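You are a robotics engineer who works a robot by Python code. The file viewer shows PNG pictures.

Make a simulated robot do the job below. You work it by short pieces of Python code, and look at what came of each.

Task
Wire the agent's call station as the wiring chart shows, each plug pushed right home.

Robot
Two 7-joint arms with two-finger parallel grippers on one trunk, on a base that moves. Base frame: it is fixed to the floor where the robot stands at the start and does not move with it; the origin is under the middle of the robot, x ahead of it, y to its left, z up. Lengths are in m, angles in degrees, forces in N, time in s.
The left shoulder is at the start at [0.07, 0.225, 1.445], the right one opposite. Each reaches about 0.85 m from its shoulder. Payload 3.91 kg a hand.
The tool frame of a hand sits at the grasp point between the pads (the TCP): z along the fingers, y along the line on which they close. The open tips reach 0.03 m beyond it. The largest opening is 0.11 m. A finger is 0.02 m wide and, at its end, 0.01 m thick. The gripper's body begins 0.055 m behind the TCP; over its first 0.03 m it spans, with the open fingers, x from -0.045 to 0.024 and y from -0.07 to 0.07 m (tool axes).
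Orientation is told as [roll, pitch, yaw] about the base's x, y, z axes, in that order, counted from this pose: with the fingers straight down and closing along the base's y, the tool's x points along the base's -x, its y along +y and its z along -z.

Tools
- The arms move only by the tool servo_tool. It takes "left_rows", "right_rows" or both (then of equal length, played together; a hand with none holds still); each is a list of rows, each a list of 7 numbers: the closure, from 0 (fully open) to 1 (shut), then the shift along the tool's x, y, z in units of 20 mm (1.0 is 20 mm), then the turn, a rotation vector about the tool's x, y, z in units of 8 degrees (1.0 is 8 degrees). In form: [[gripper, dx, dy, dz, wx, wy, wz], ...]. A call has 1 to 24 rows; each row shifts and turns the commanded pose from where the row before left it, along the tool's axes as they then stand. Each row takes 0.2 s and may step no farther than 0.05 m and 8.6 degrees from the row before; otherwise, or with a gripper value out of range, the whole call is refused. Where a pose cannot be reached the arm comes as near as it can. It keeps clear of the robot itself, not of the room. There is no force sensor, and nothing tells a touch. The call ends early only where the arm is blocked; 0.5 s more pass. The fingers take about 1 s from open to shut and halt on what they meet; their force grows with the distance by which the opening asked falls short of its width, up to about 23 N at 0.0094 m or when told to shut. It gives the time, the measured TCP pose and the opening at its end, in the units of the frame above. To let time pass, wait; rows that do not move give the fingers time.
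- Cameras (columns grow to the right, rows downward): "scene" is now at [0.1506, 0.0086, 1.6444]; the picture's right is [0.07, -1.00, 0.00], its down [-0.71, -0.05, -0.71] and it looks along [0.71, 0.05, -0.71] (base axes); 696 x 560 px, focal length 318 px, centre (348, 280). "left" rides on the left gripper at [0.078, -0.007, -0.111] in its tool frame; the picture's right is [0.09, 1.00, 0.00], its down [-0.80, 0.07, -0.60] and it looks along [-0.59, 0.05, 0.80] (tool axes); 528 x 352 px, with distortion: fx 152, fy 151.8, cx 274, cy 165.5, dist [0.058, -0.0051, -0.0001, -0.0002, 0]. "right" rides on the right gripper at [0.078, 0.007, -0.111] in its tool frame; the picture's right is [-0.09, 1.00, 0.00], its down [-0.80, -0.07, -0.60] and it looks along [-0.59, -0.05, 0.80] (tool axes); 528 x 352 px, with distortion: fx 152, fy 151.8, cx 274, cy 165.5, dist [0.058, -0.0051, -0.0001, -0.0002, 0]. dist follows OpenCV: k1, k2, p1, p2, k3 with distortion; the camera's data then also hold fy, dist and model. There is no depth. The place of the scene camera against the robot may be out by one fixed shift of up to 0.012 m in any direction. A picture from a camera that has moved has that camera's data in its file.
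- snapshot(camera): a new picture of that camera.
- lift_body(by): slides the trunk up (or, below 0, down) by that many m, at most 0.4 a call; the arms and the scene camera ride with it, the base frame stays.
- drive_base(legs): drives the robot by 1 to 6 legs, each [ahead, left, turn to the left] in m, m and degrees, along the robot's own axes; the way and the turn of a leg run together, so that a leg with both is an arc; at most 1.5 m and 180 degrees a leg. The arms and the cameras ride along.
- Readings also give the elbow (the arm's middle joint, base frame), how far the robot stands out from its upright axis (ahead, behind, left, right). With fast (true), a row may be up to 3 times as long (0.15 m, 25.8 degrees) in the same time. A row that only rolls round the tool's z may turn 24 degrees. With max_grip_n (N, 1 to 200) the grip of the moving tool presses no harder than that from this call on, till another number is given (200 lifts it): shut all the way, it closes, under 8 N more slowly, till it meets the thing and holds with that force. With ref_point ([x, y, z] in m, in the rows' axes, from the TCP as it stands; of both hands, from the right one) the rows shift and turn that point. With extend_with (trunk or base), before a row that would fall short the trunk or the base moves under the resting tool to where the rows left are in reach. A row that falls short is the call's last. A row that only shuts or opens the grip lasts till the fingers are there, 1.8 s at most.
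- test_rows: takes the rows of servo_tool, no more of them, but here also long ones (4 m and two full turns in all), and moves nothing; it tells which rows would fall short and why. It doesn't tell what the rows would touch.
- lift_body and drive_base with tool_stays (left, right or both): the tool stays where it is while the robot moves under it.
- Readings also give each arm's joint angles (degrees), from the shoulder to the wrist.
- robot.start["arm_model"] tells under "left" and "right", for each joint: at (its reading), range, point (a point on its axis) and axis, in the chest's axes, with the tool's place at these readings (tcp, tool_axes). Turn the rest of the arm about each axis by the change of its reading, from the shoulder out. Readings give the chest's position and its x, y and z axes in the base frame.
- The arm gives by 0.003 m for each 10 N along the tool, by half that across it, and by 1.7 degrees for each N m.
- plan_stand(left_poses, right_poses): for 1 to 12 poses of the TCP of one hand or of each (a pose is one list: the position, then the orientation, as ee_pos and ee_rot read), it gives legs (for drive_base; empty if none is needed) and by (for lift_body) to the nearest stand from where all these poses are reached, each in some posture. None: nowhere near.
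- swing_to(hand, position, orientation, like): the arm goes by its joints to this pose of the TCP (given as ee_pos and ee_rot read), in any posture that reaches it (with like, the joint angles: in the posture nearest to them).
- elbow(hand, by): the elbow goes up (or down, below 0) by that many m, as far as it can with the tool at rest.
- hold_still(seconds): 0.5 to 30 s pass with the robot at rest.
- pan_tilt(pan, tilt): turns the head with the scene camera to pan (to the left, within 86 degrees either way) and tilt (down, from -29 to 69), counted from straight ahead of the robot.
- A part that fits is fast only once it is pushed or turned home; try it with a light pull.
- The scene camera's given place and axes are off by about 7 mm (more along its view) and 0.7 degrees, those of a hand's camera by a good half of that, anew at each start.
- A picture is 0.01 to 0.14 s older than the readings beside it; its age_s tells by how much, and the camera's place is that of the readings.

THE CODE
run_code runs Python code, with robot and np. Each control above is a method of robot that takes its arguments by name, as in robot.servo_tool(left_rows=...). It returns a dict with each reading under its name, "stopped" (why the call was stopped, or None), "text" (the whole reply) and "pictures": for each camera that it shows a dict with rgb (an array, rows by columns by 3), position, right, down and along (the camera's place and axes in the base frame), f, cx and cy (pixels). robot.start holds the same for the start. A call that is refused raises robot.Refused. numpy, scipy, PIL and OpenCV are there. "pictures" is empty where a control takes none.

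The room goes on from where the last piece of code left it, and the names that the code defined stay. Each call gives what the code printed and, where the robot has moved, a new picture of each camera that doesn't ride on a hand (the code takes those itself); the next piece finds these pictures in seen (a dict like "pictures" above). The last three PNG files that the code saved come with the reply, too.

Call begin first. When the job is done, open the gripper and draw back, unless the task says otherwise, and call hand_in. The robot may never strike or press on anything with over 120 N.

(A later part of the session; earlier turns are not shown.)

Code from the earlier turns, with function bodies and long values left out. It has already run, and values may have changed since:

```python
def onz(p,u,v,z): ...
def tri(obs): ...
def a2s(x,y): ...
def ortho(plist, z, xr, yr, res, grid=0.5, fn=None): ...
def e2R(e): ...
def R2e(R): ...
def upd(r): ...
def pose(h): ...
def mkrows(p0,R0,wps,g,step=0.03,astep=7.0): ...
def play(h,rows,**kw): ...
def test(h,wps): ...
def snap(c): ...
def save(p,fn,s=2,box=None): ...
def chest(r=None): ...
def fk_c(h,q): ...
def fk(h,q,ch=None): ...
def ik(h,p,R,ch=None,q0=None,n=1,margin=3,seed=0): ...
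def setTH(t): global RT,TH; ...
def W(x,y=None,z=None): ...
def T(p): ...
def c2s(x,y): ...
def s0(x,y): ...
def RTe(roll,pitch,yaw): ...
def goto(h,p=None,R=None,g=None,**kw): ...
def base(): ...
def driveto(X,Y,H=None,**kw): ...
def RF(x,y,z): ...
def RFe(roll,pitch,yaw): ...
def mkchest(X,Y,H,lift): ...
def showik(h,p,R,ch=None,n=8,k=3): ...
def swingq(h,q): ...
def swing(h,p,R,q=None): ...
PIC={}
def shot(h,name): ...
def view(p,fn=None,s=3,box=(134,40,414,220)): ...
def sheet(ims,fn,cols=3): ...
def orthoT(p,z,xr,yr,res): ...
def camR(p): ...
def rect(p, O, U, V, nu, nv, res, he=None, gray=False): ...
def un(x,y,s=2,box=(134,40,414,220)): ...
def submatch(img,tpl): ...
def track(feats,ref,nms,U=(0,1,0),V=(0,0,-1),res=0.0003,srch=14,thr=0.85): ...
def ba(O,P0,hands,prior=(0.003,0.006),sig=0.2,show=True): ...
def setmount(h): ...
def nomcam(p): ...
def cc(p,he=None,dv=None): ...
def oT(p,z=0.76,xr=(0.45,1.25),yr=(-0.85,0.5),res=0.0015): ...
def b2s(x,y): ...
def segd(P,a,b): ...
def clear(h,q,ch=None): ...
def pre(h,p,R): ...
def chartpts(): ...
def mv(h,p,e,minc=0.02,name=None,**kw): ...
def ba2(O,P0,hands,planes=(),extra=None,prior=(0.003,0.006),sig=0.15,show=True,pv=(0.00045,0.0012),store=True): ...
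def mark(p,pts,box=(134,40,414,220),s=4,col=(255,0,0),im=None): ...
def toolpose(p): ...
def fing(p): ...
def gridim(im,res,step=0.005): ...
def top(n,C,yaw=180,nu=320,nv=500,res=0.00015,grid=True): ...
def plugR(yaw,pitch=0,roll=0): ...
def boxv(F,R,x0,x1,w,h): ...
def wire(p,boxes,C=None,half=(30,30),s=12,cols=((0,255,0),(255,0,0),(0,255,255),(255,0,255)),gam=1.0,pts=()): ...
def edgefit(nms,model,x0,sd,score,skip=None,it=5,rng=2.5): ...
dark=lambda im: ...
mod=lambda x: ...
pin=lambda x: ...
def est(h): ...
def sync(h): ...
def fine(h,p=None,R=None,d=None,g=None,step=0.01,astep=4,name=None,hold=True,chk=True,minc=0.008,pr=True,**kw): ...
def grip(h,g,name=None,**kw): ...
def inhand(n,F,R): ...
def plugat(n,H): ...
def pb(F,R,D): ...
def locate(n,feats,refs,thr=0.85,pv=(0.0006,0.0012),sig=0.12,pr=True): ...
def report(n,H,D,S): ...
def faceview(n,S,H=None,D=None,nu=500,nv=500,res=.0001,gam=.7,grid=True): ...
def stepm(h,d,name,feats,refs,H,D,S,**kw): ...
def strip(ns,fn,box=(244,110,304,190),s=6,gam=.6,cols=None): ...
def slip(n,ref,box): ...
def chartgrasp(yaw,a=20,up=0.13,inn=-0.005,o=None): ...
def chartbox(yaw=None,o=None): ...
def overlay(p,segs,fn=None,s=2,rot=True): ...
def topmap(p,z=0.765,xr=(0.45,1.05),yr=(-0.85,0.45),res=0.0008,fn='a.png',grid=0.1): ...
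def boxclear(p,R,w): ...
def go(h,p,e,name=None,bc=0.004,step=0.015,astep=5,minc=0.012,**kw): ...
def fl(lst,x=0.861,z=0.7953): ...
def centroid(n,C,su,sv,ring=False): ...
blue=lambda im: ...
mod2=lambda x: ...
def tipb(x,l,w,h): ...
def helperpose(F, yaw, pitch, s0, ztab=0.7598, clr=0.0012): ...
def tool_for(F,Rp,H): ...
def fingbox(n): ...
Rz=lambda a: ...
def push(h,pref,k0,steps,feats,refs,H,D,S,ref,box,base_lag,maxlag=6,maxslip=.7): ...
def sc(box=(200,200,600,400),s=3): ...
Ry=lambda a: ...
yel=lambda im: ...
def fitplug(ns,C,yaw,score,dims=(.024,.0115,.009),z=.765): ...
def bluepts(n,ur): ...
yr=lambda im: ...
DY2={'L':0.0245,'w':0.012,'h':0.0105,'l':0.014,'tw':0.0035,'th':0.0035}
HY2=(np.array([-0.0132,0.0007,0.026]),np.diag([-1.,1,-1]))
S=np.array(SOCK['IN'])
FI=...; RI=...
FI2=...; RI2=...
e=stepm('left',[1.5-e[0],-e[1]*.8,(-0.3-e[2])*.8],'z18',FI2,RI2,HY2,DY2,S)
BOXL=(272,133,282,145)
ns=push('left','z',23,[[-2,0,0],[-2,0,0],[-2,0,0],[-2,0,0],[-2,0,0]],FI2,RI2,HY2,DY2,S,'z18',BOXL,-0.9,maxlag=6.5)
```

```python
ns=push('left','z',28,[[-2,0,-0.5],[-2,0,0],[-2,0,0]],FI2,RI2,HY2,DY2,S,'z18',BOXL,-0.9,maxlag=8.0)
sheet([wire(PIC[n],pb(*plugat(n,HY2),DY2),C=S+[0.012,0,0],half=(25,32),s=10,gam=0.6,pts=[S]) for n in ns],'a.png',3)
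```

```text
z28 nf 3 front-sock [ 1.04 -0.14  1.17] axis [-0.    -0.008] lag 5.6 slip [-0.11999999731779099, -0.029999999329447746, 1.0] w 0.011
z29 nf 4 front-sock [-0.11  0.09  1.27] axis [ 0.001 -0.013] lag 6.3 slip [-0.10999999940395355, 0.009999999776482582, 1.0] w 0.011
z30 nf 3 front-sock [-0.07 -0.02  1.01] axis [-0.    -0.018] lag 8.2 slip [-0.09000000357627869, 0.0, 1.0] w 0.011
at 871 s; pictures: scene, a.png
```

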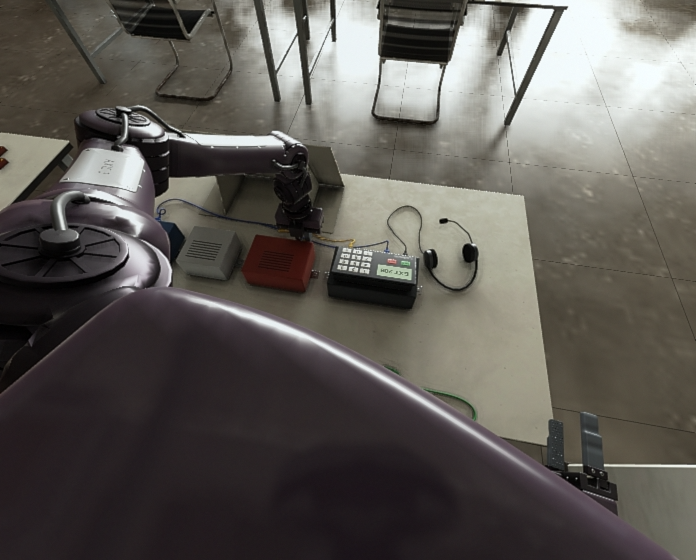

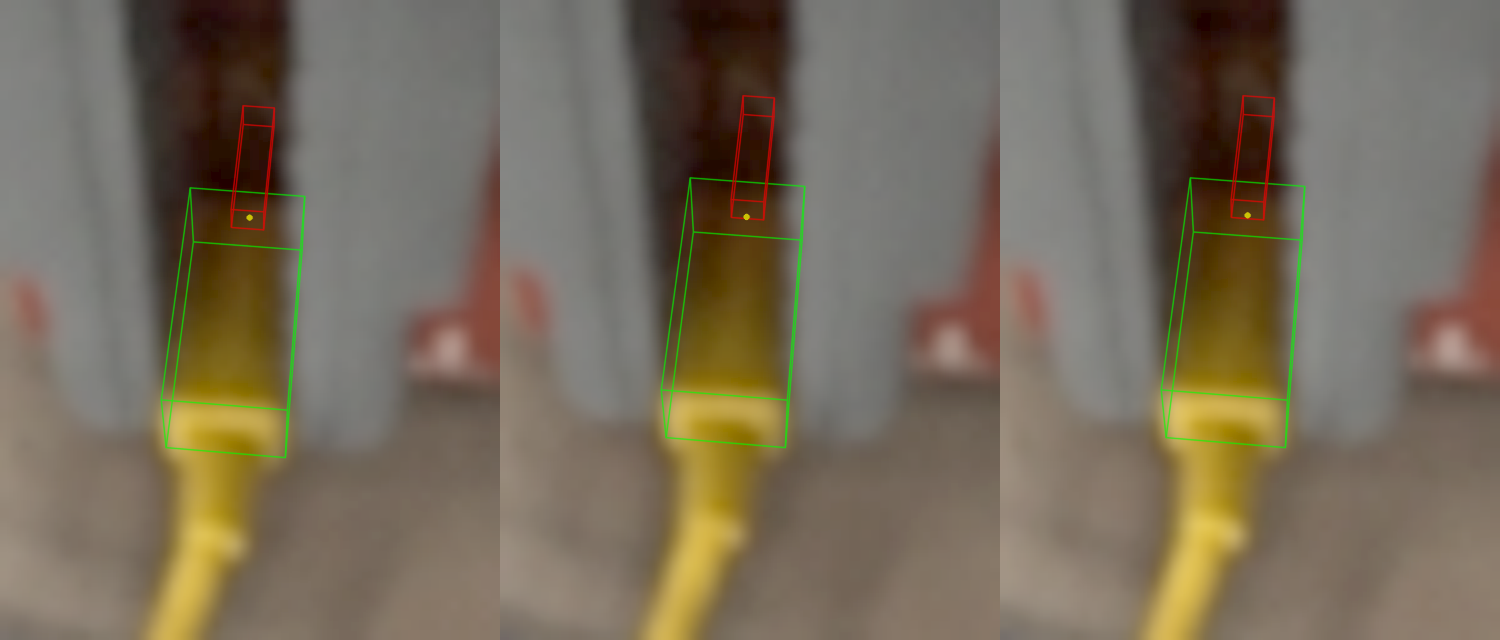

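```python
ns=push('left','z',31,[[8.0,0,0],[1.5,0,0],[-6.5,0,0],[4.7,0,0]],FI2,RI2,HY2,DY2,S,'z18',BOXL,-0.9,maxlag=9.0)
grip('left',0.78,'z35')
fine('left',d=[0.004,0,0.0],name='z36',step=0.004)
fine('left',(0.882,-0.19,0.86),(0,8,180),name='z37',step=0.008)
for n in ['z35','z36','z37']: locate(n,FI2,RI2)
Rh=plugR(180)
sheet([wire(PIC[n],pb(S,Rh,DY2)[:1],C=S+[0.012,0,0],half=(28,32),s=10,gam=0.6,pts=[S]) for n in ['z35','z36','z37']],'a.png',3)
view(PIC['z37'],'b.png',s=2.5,box=(0,0,528,352))
```

```text
z31 nf 5 front-sock [-0.13 -0.04  1.13] axis [0.002 0.002] lag 0.7 slip [-0.12999999523162842, 0.019999999552965164, 1.0] w 0.011
z32 nf 4 front-sock [-0.01 -0.4   1.31] axis [0.005 0.01 ] lag -0.5 slip [-0.18000000715255737, 0.0, 0.99] w 0.011
z33 nf 5 front-sock [-0.3   0.07  1.  ] axis [ 0.001 -0.007] lag 5.3 slip [-0.10999999940395355, -0.0, 1.0] w 0.011
z34 nf 4 front-sock [-0.02 -0.22  1.04] axis [0.002 0.002] lag 1.1 slip [-0.03999999910593033, 0.009999999776482582, 1.0] w 0.011
z35 [ 0.8723 -0.1892  0.8209] err mm [ 0.1  0.5 -1.5] w 0.0236
z36 [ 0.8771 -0.19    0.8211] [  0.1  -0.2 179.9] err mm [ 1.  -0.3 -1.3] w 0.0236 [ 60.  57. -91.  63. -59.  -2. -60.] ('cam', np.float64(0.038))
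z37 [ 0.8837 -0.1903  0.8573] [ -0.1   7.9 179.9] err mm [ 1.7 -0.3 -2.7] w 0.0236 [ 61.  65. -89.  76. -56. -10. -56.] ('cam', np.float64(0.034))
z35 feats [1, 2, 3, 4, 5] rms 0.09 dv [ 1.2 -0.4 -0.9  0.4 -1.1 -0.6]
z36 feats [2, 3, 4, 5] rms 0.08 dv [ 0.9  0.4 -0.3  0.2 -0.3 -1.2]
z37 feats [3, 4, 5] rms 0.08 dv [ 0.4  0.2 -0.1 -0.4  0.1 -0.3]
at 880 s; pictures: scene, a.png, b.png
```

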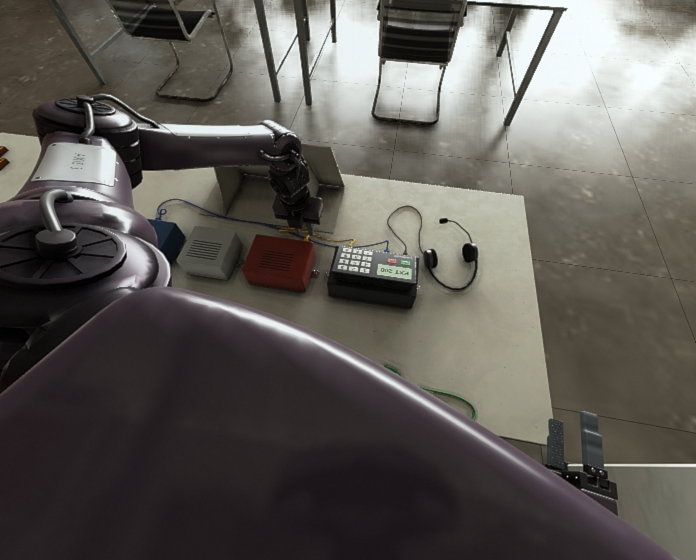

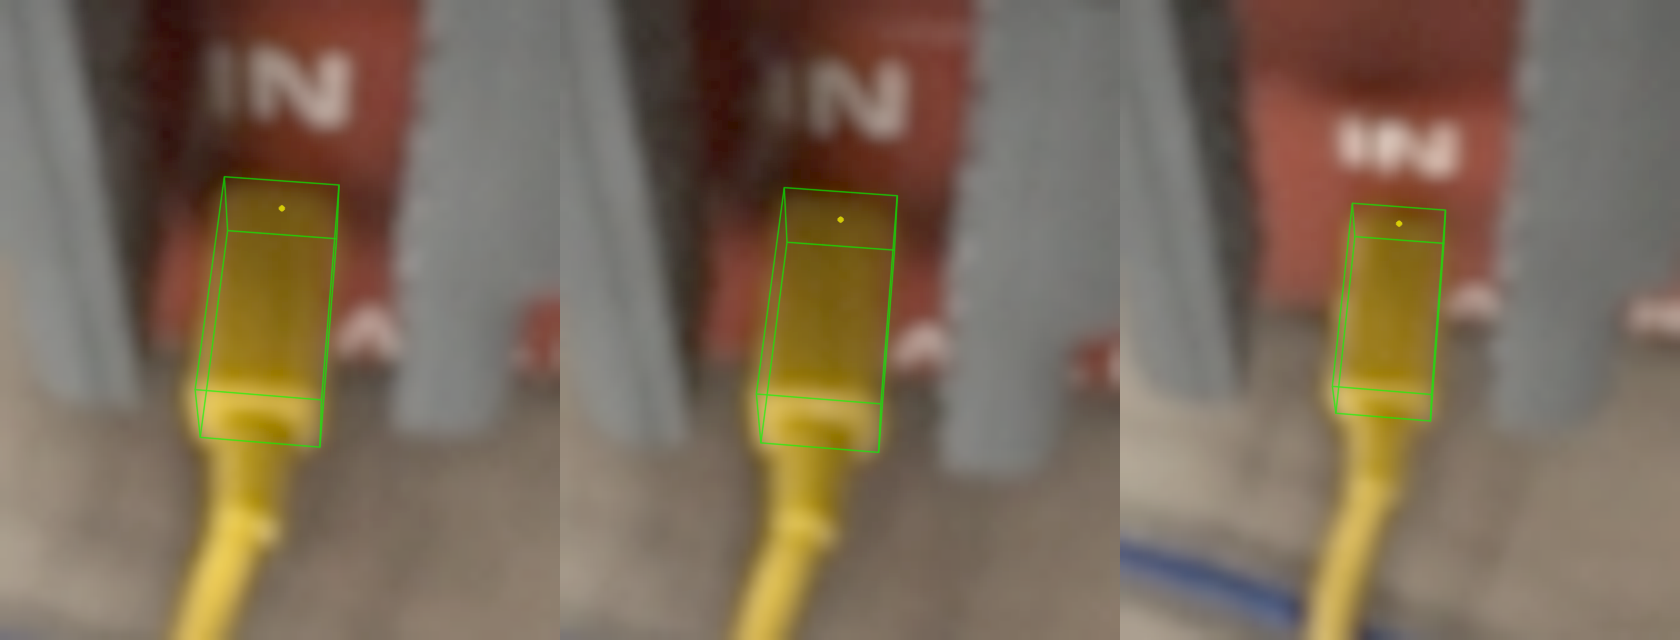

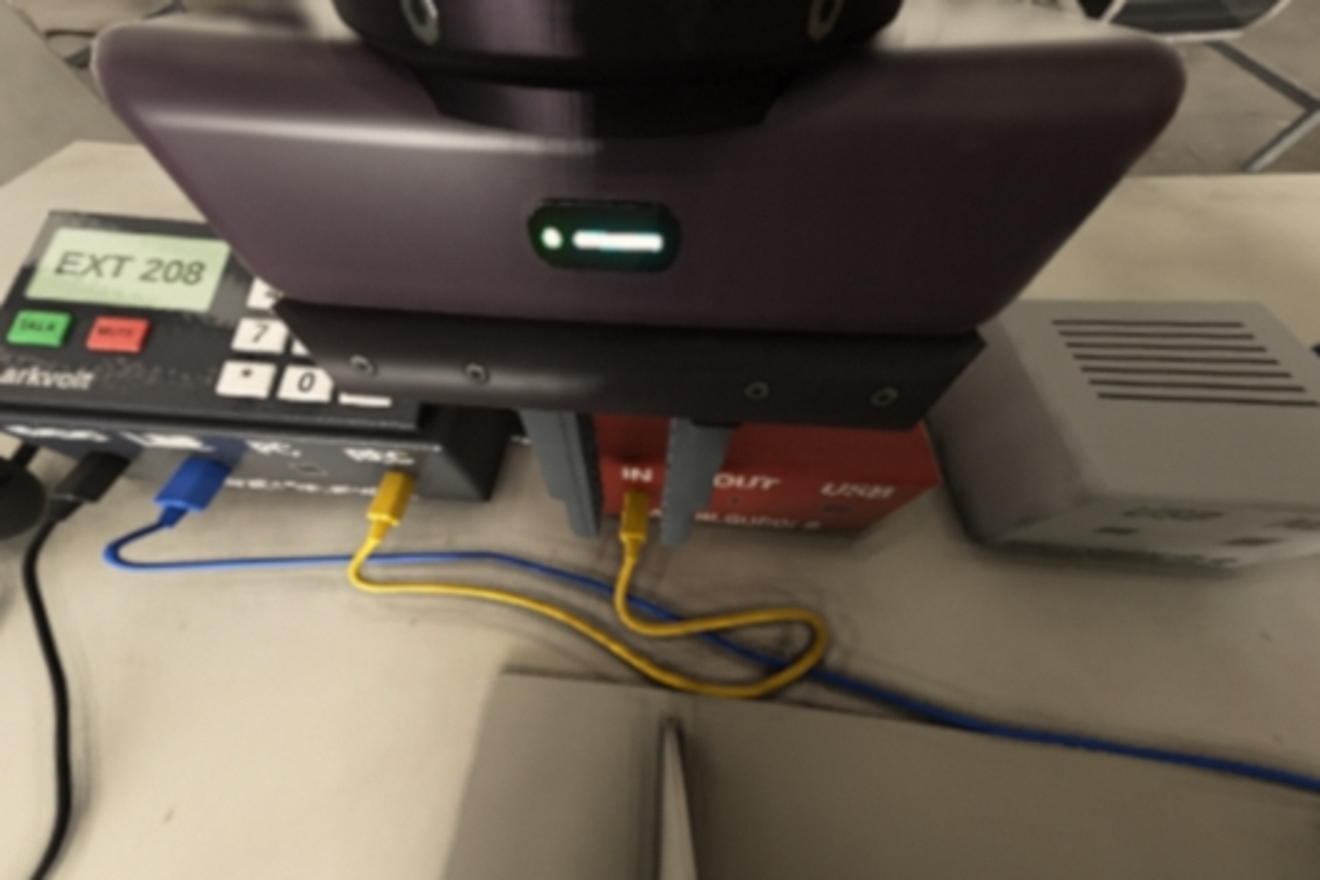

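```python
go('left',(0.85,-0.19,0.89),(0,15,180),name='_a',step=0.015)
go('left',(0.70,-0.20,0.95),(0,5,160),name='_a',step=0.025)
go('left',(0.62,-0.36,0.93),(0,0,110),name='_a',step=0.025)
go('left',(0.575,-0.45,0.86),(0,0,85),name='q0',step=0.025)
view(PIC['q0'],'b.png',s=2.5,box=(0,0,528,352))
```

```text
_a [ 0.8499 -0.1893  0.8873] [  0.1  14.8 179.9] err mm [-0.1  0.7 -2.7] w 0.0236 [ 59.  76. -88.  95. -50. -19. -51.] ('cam', np.float64(0.072))
_a [ 0.7005 -0.2008  0.9492] [  0.3   4.8 159.9] err mm [ 0.5 -0.8 -0.8] w 0.0236 [ 60.  92. -85. 125. -64. -16. -56.] ('cam', np.float64(0.21))
_a [ 0.6199 -0.3593  0.9289] [  0.1  -0.  110. ] err mm [-0.1  0.7 -1.1] w 0.0236 [ 71.  56. -99. 126. -76. -23. -67.] ('body', np.float64(0.292))
q0 [ 0.5755 -0.447   0.8579] [ 0.3 -0.  84.7] err mm [ 0.5  3.  -2.1] w 0.0236 [  68.   32. -108.  111.  -68.  -28.  -83.] ('up', np.float64(0.296))
at 890 s; pictures: scene, b.png
```

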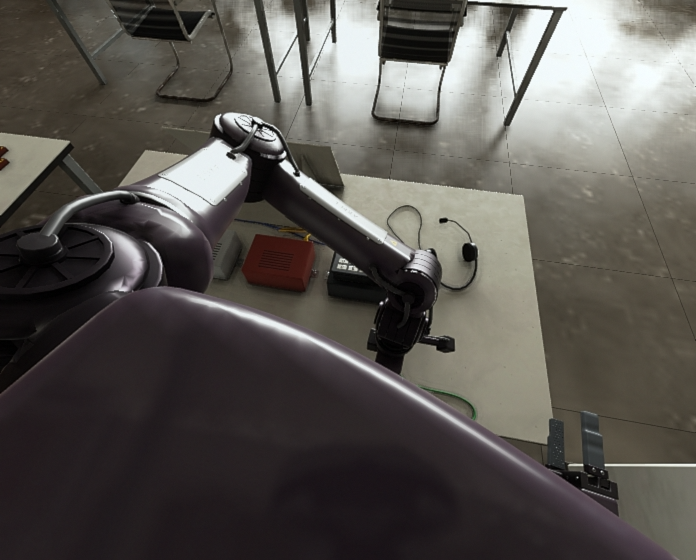

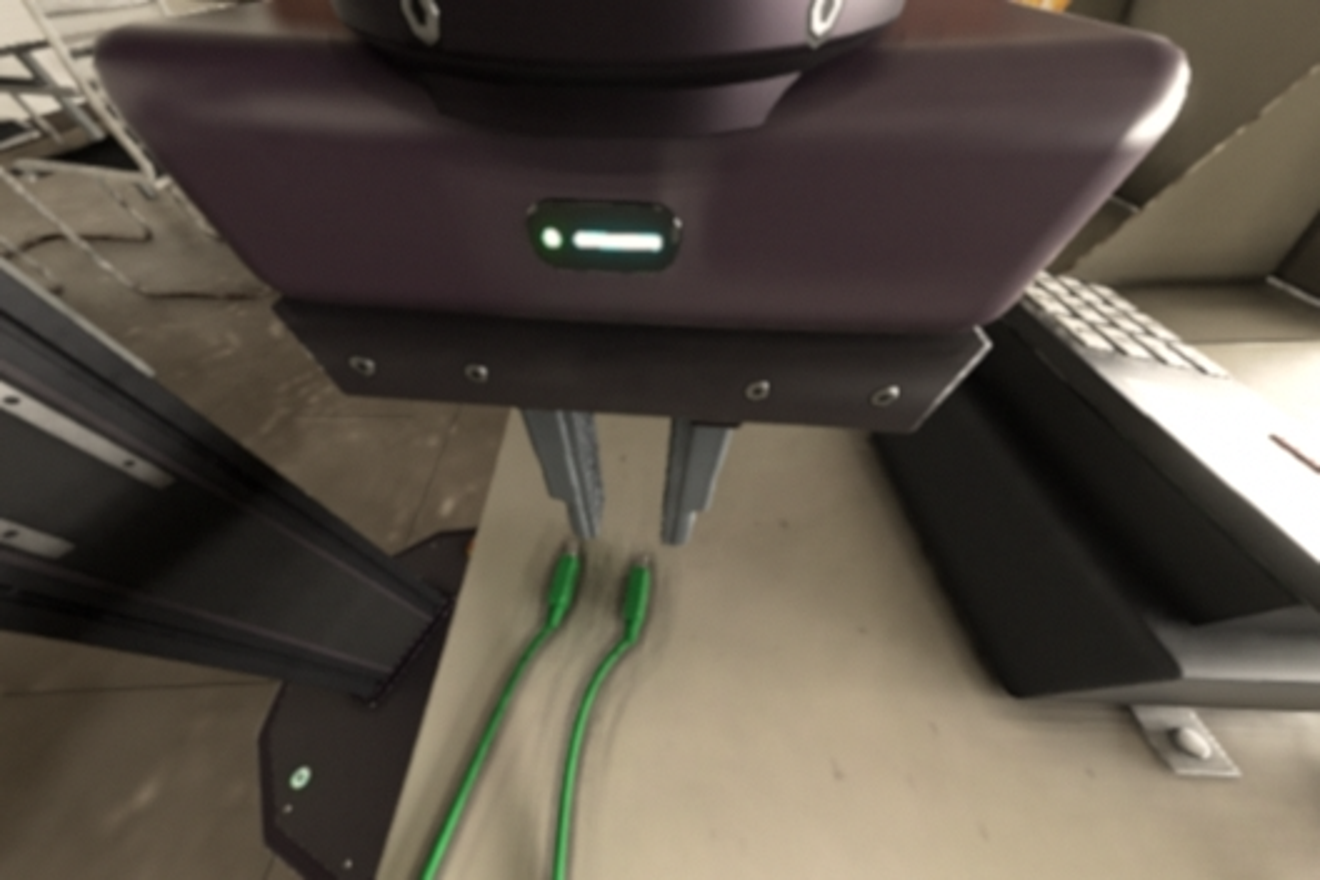

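```python
grip('left',0.15)
go('left',(0.56,-0.465,0.815),(0,0,85),name='q1',step=0.015)
go('left',(0.57,-0.46,0.815),(0,-15,115),name='q2',step=0.015)
go('left',(0.555,-0.46,0.815),(0,-15,55),name='q3',step=0.015)
sheet([view(PIC[n],s=6,box=(214,70,334,170)) for n in ['q1','q2','q3']],'a.png',2)
topmap(PIC['q1'],z=0.766,xr=(0.5,0.62),yr=(-0.54,-0.40),res=0.00015,fn='b.png',grid=0.02)
```

```text
[ 0.5753 -0.447   0.8587] err mm [ 0.3  3.  -1.3] w 0.0935
q1 [ 0.5589 -0.4636  0.8151] [-0.1 -0.3 84.7] err mm [-1.1  1.4  0.1] w 0.0935 [  63.   26. -110.  103.  -63.  -31.  -86.] ('up', np.float64(0.291))
q2 [ 0.5705 -0.4601  0.8137] [  0.  -15.2 114.8] err mm [ 0.5 -0.1 -1.3] w 0.0935 [  68.   15. -114.   90.  -73.  -13.  -53.] ('up', np.float64(0.301))
q3 [ 0.5553 -0.4605  0.812 ] [  0.3 -14.9  54.9] err mm [ 0.3 -0.5 -3. ] w 0.0935 [  73.    5. -126.   96.  -70.  -22.  -94.] ('up', np.float64(0.327))
at 900 s; pictures: scene, a.png, b.png
```

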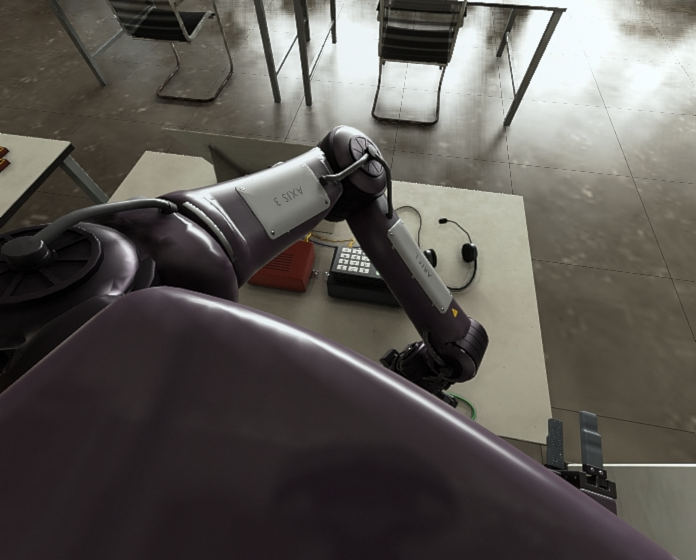

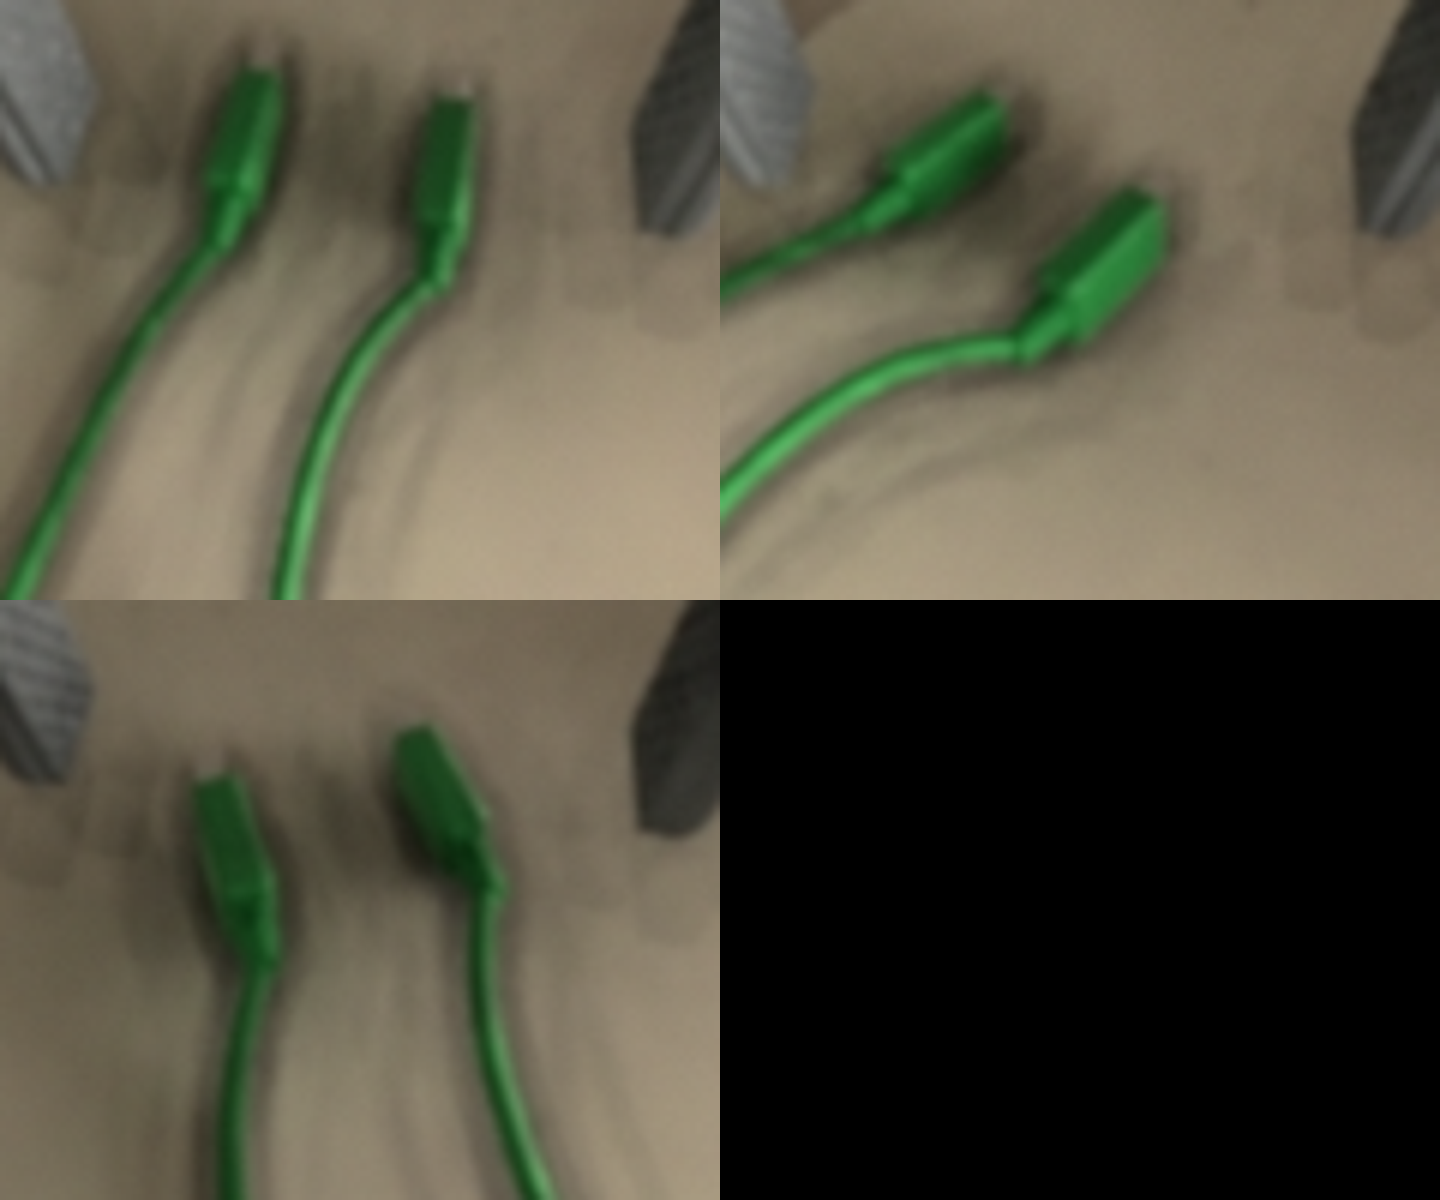

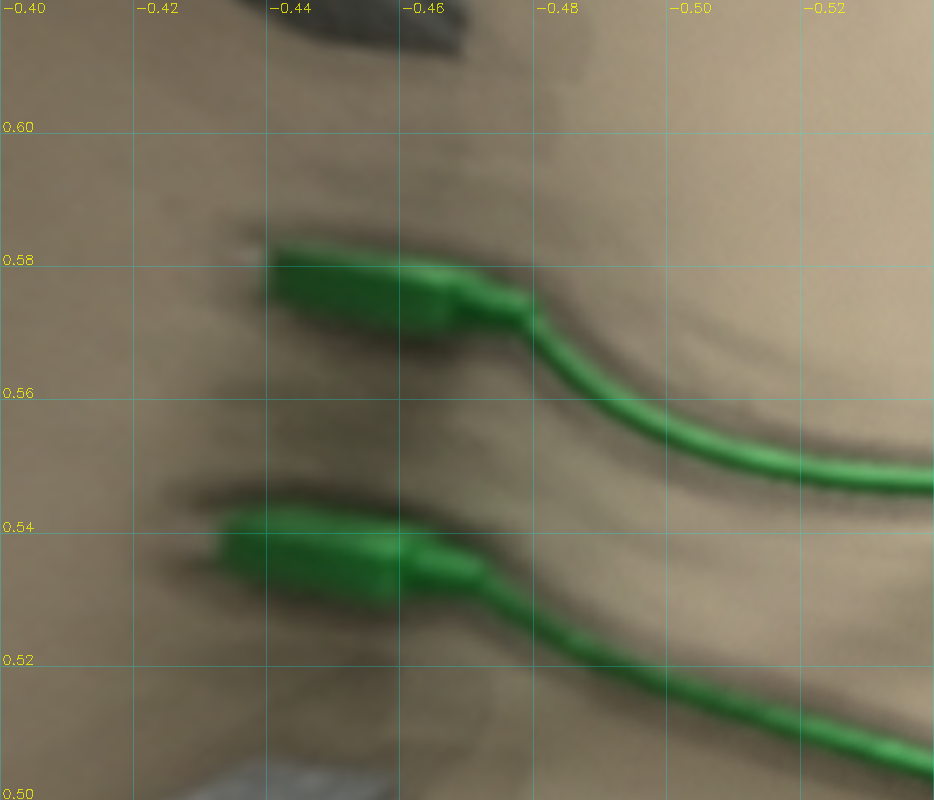

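```python
gs=lambda a:(a[...,1]-a[...,0])/(a.sum(2)+30)*300
XG={}
for k,x0 in {'A':[0.578,-0.445,0.7675,82,0.0245,0.0085,0.015,0,0],'B':[0.5405,-0.437,0.7675,82,0.0245,0.0085,0.015,0,0]}.items():
    x=edgefit(['q1','q2','q3'],mod2,np.array(x0),[.003,.003,.002,5,.001,.003,.003,3,2],gs);XG[k]=x;print(k,x)
ims=[]
for k in 'AB':
    x=XG[k]
    for n in ['q1','q2','q3']: ims.append(wire(PIC[n],[mod2(x)],half=(24,24),s=12,gam=0.7))
sheet(ims,'a.png',3)
```

```text
edges 150 rms 0.5790459200908087
A [ 0.5781 -0.445   0.7643 78.681   0.0247  0.0069  0.015  -3.3111  0.611 ]
edges 141 rms 0.5902674652886233
B [ 0.5395 -0.4387  0.7663 79.5098  0.0234  0.0081  0.0118 -4.3903 -0.7642]
at 900 s; pictures: a.png
```

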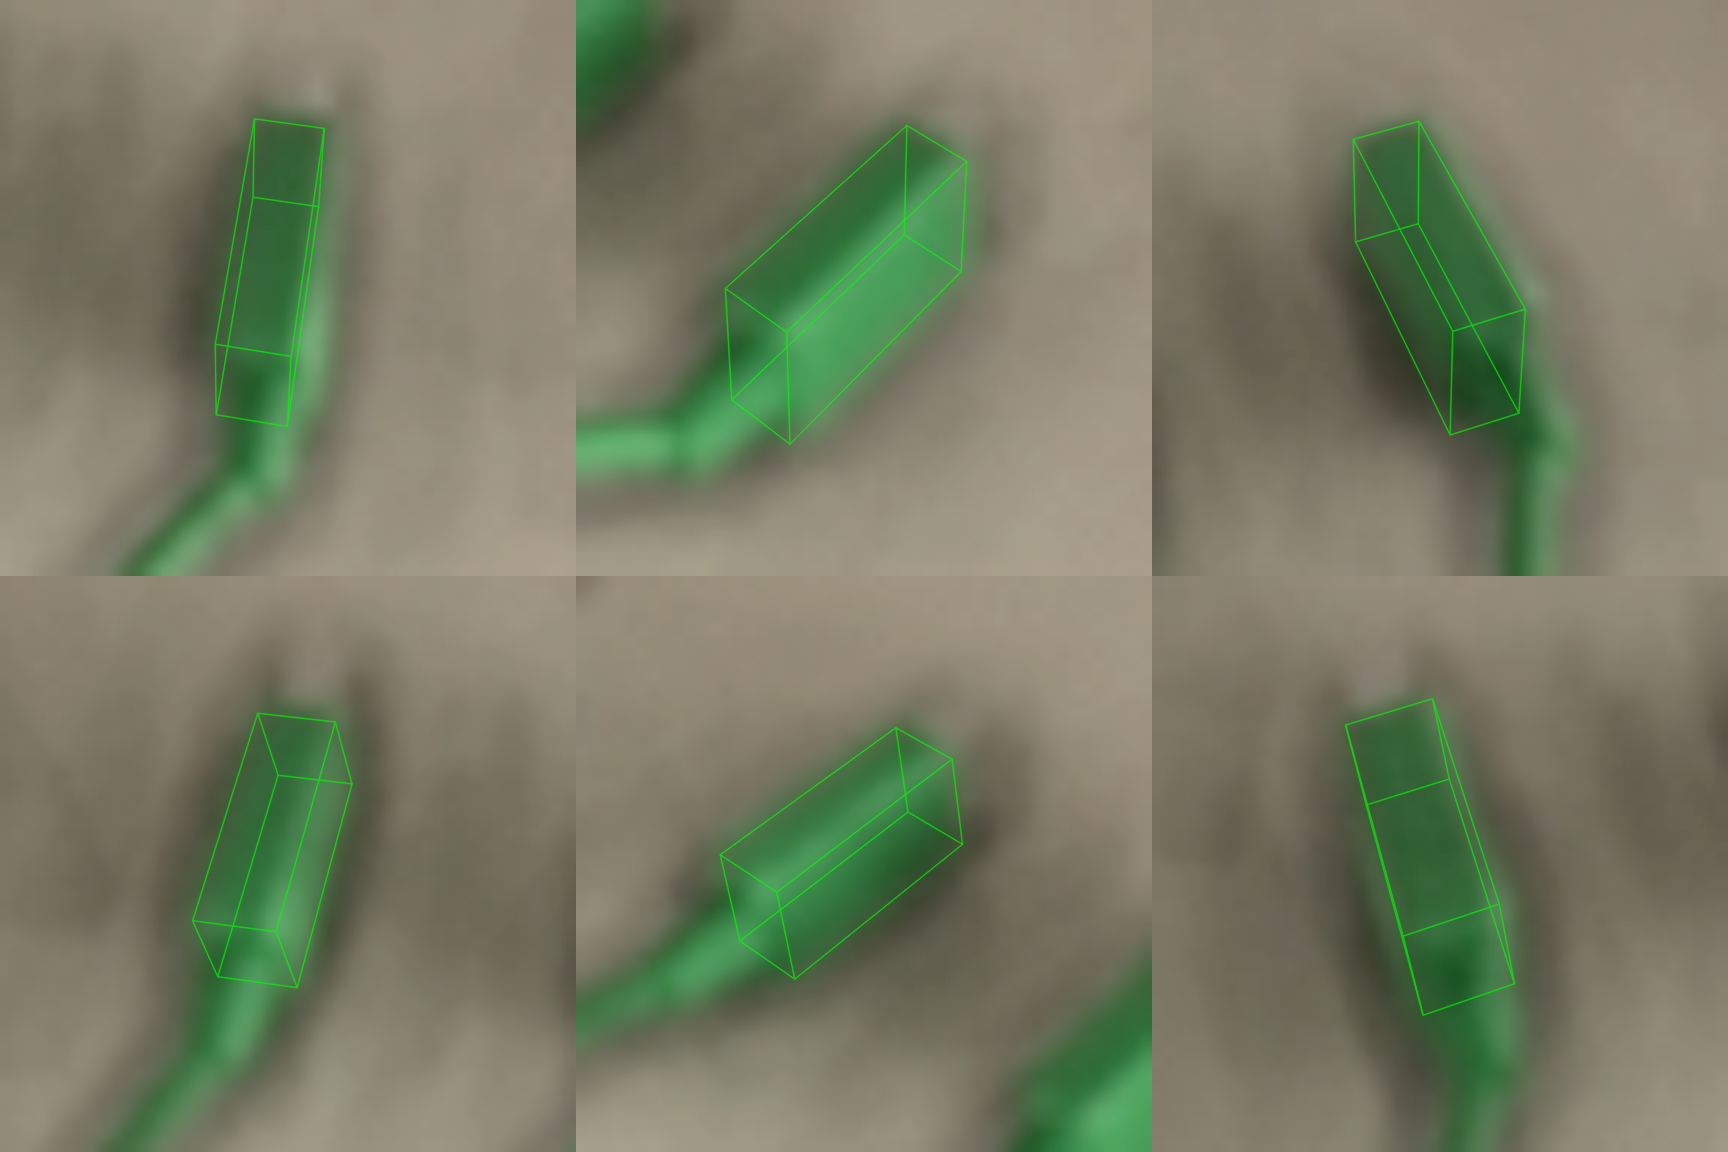

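```python
gs2=lambda a:np.clip(a[...,1]-a[...,0]+12,0,38)*3
for k,x0 in {'A':[0.5788,-0.445,0.7676,80,0.0245,0.0088,0.0155,0,0],'B':[0.540,-0.438,0.7676,80,0.0245,0.0088,0.0155,0,0]}.items():
    x=edgefit(['q1','q2','q3'],mod2,np.array(x0),[.003,.003,.0002,5,.0002,.0003,.0003,1,.5],gs2,rng=2);XG[k]=x;print(k,x)
ims=[]
for k in 'AB':
    x=XG[k]
    for n in ['q1','q2','q3']: ims.append(wire(PIC[n],[mod2(x),tipb(x,0.012,0.0045,0.012)],half=(24,24),s=12,gam=0.7))
sheet(ims,'a.png',3)
```

```text
edges 170 rms 0.4623782374426666
A [ 0.579  -0.4451  0.7658 79.1374  0.0262  0.0089  0.0148 -8.3015  0.3437]
edges 157 rms 0.38116393316908515
B [ 0.5396 -0.4385  0.7664 79.3551  0.0261  0.0094  0.0138 -0.9574 -0.1715]
at 900 s; pictures: a.png
```

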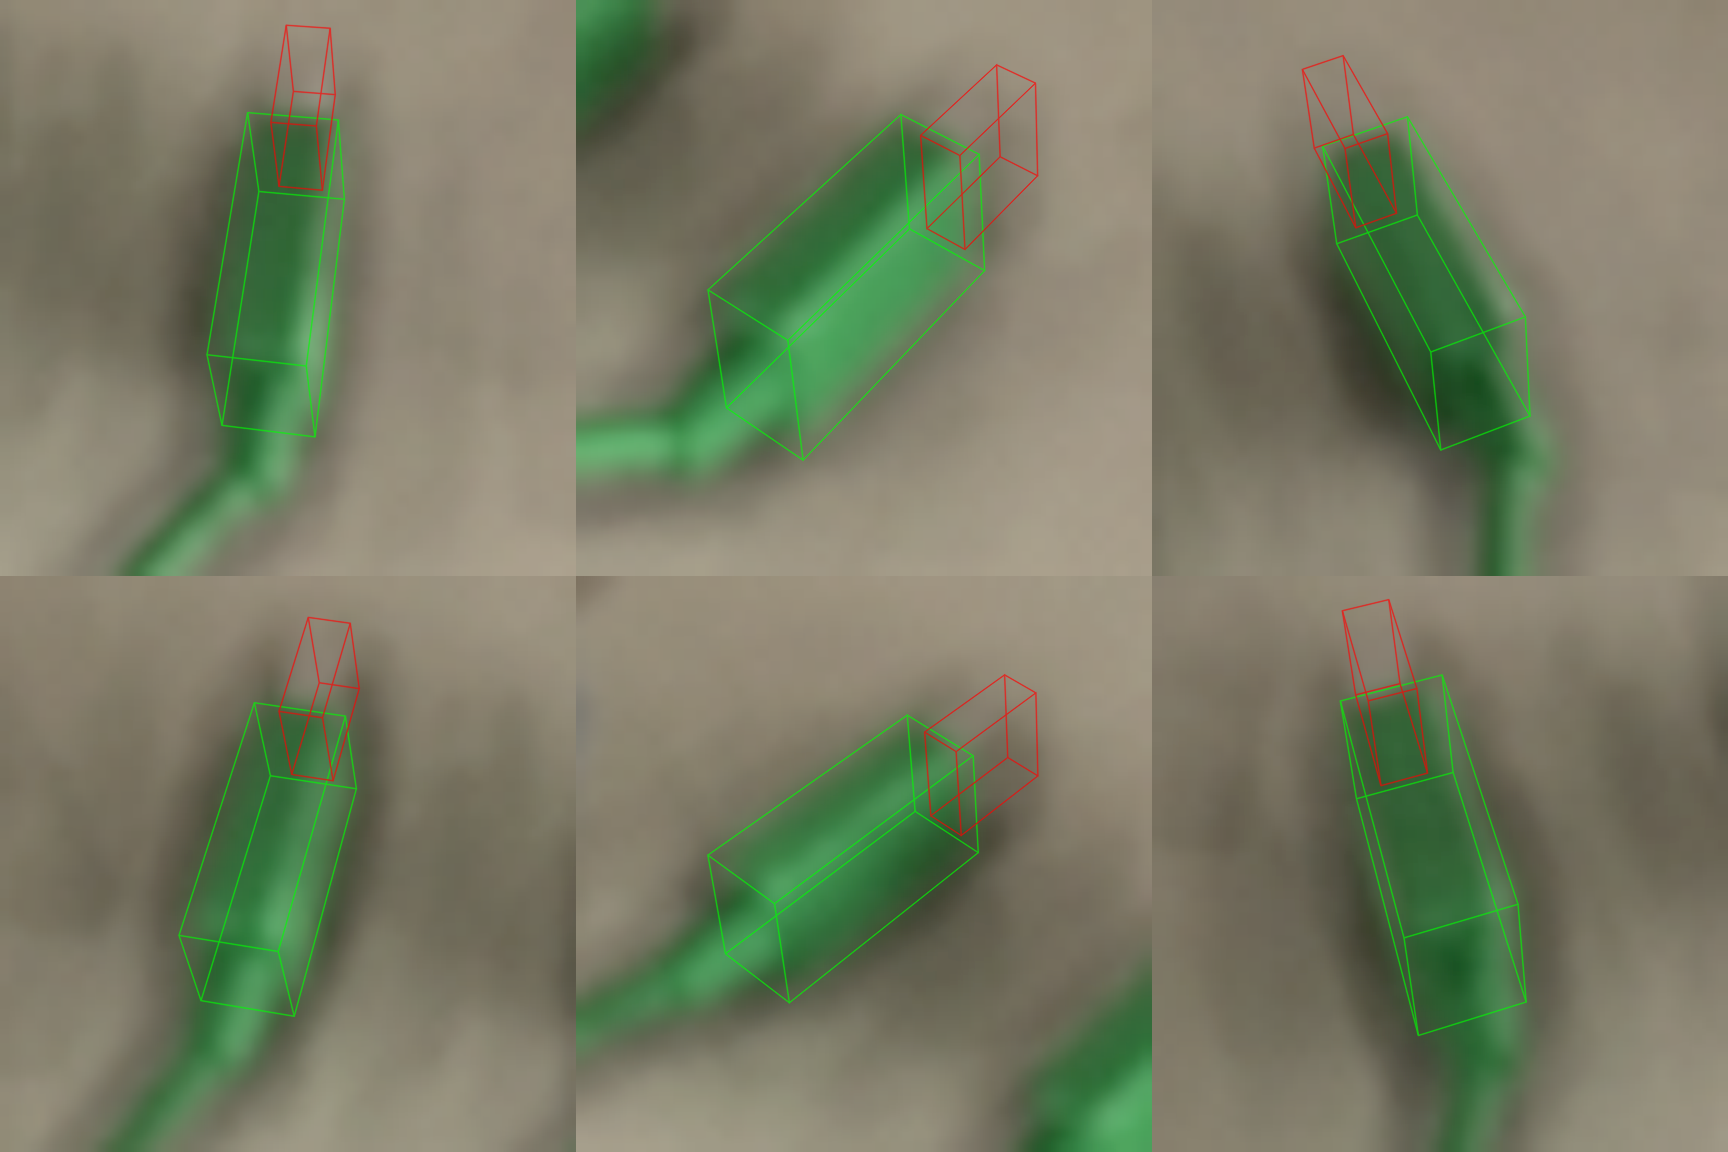

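```python
FA=np.array([0.579,-0.4451,0.767]);RA=plugR(79.2);C=FA-0.012*RA[:,0];yv=RA[:,1]
DGs={'L':0.025,'w':0.0085,'h':0.015,'l':0.012,'tw':0.0045,'th':0.012}
DG={'L':0.025,'w':0.015,'h':0.0085,'l':0.012,'tw':0.012,'th':0.0045}
p=C+yv*(0.008-0.0257);p[2]=0.82
go('left',p,(0,0,79.2),name='q4',step=0.01)
grip('left',0.545,'q5')
e=toolpose(PIC['q5'])[0]-p
p2=p.copy();p2[2]=0.7999
fine('left',p2-e,name='q6',step=0.005)
print(inhand('q6',FA,RA))
sheet([wire(PIC[n],pb(FA,RA,DGs),half=(45,30),s=10,gam=0.7) for n in ['q5','q6']],'a.png',2)
```

```text
q4 [ 0.5963 -0.461   0.8173] [ 0.  -0.1 79.2] err mm [ 2.2 -0.8 -2.7] w 0.0935 [  74.   24. -122.  102.  -55.  -22.  -91.] ('up', np.float64(0.304))
q5 [ 0.5959 -0.4617  0.8187] err mm [ 1.8 -1.4 -1.3] w 0.0502
q6 [ 0.5931 -0.4587  0.7999] [ 0.1 -0.4 79.1] err mm [ 0.7  0.1 -1.3] w 0.0502 [  72.   23. -123.   99.  -53.  -22.  -92.] ('up', np.float64(0.3))
(array([-0.0104,  0.0163,  0.033 ]), array([[-1.    ,  0.0017, -0.0065],
       [ 0.0017,  1.    ,  0.0018],
       [ 0.0065,  0.0018, -1.    ]]))
at 905 s; pictures: scene, a.png
```

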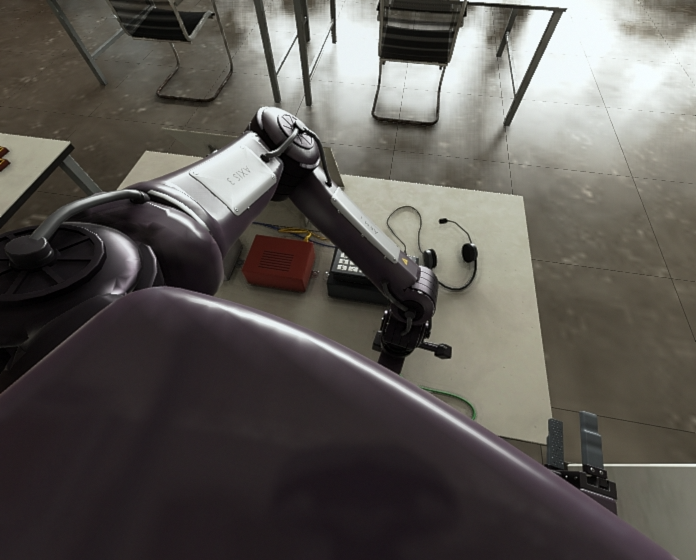

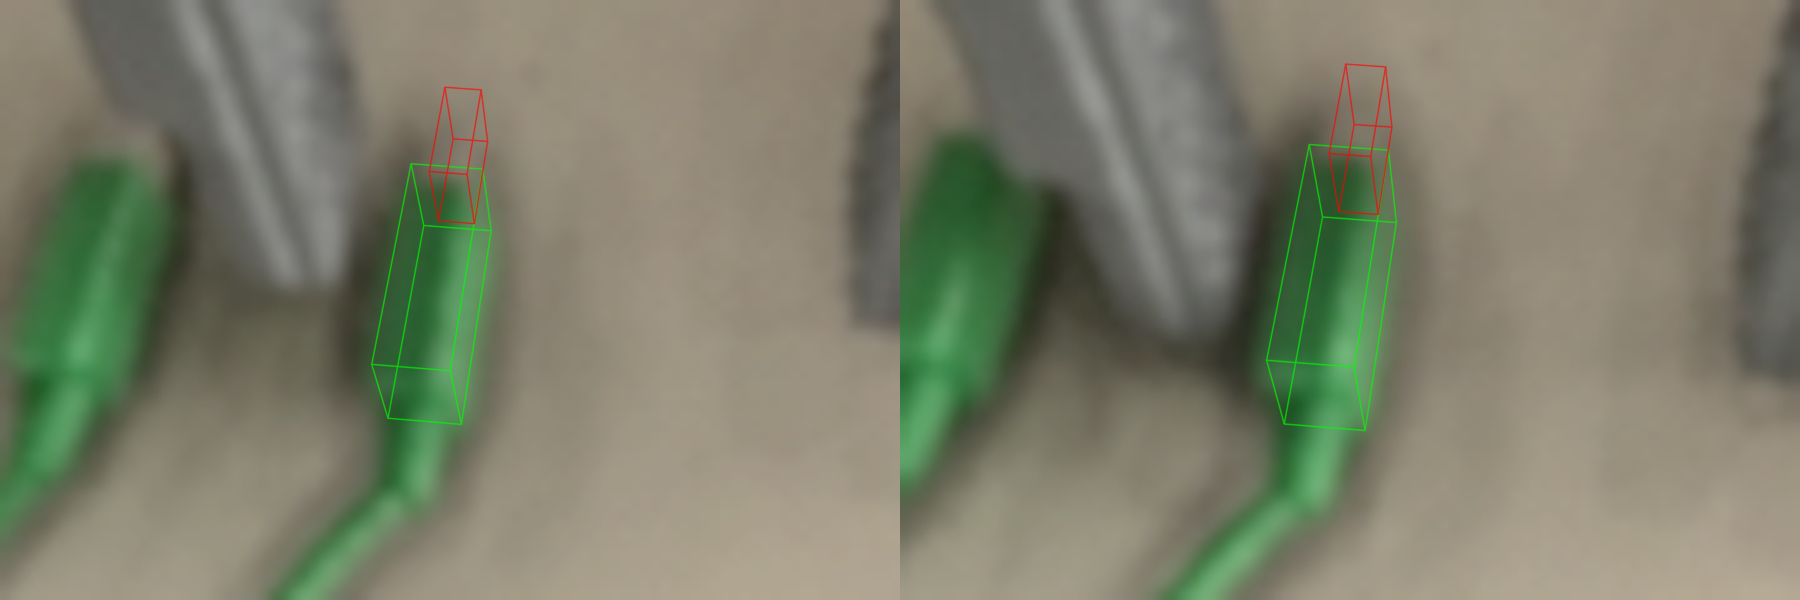

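```python
ns=[]
for k,(dy,dz) in enumerate([(0.007,0.0005),(0.005,0.0012),(0.005,0.0),(0.004,-0.0005)]):
    n=f'q{7+k}';fine('left',d=-yv*dy+[0,0,dz],name=n,step=0.002);ns.append(n)
sheet([wire(PIC[n],pb(FA,RA,DGs),half=(40,30),s=10,gam=0.7) for n in ns],'a.png',2)
```

```text
q7 [ 0.5999 -0.46    0.8   ] [ 0.1 -0.3 79.1] err mm [ 0.6  0.1 -1.7] w 0.0502 [  72.   23. -123.   98.  -52.  -21.  -93.] ('up', np.float64(0.301))
q8 [ 0.6054 -0.4607  0.8015] [ 0.1 -0.3 79.1] err mm [ 1.2  0.3 -1.3] w 0.0502 [  73.   24. -122.   98.  -53.  -21.  -94.] ('up', np.float64(0.301))
q9 [ 0.6101 -0.4619  0.8009] [ 0.1 -0.3 79.1] err mm [ 1.   0.  -1.9] w 0.0502 [  73.   24. -122.   97.  -53.  -20.  -94.] ('up', np.float64(0.302))
q10 [ 0.6137 -0.4628  0.8015] [ 0.1 -0.3 79.1] err mm [ 0.7 -0.1 -0.9] w 0.0502 [  73.   24. -122.   96.  -52.  -20.  -95.] ('up', np.float64(0.302))
at 911 s; pictures: scene, a.png
```

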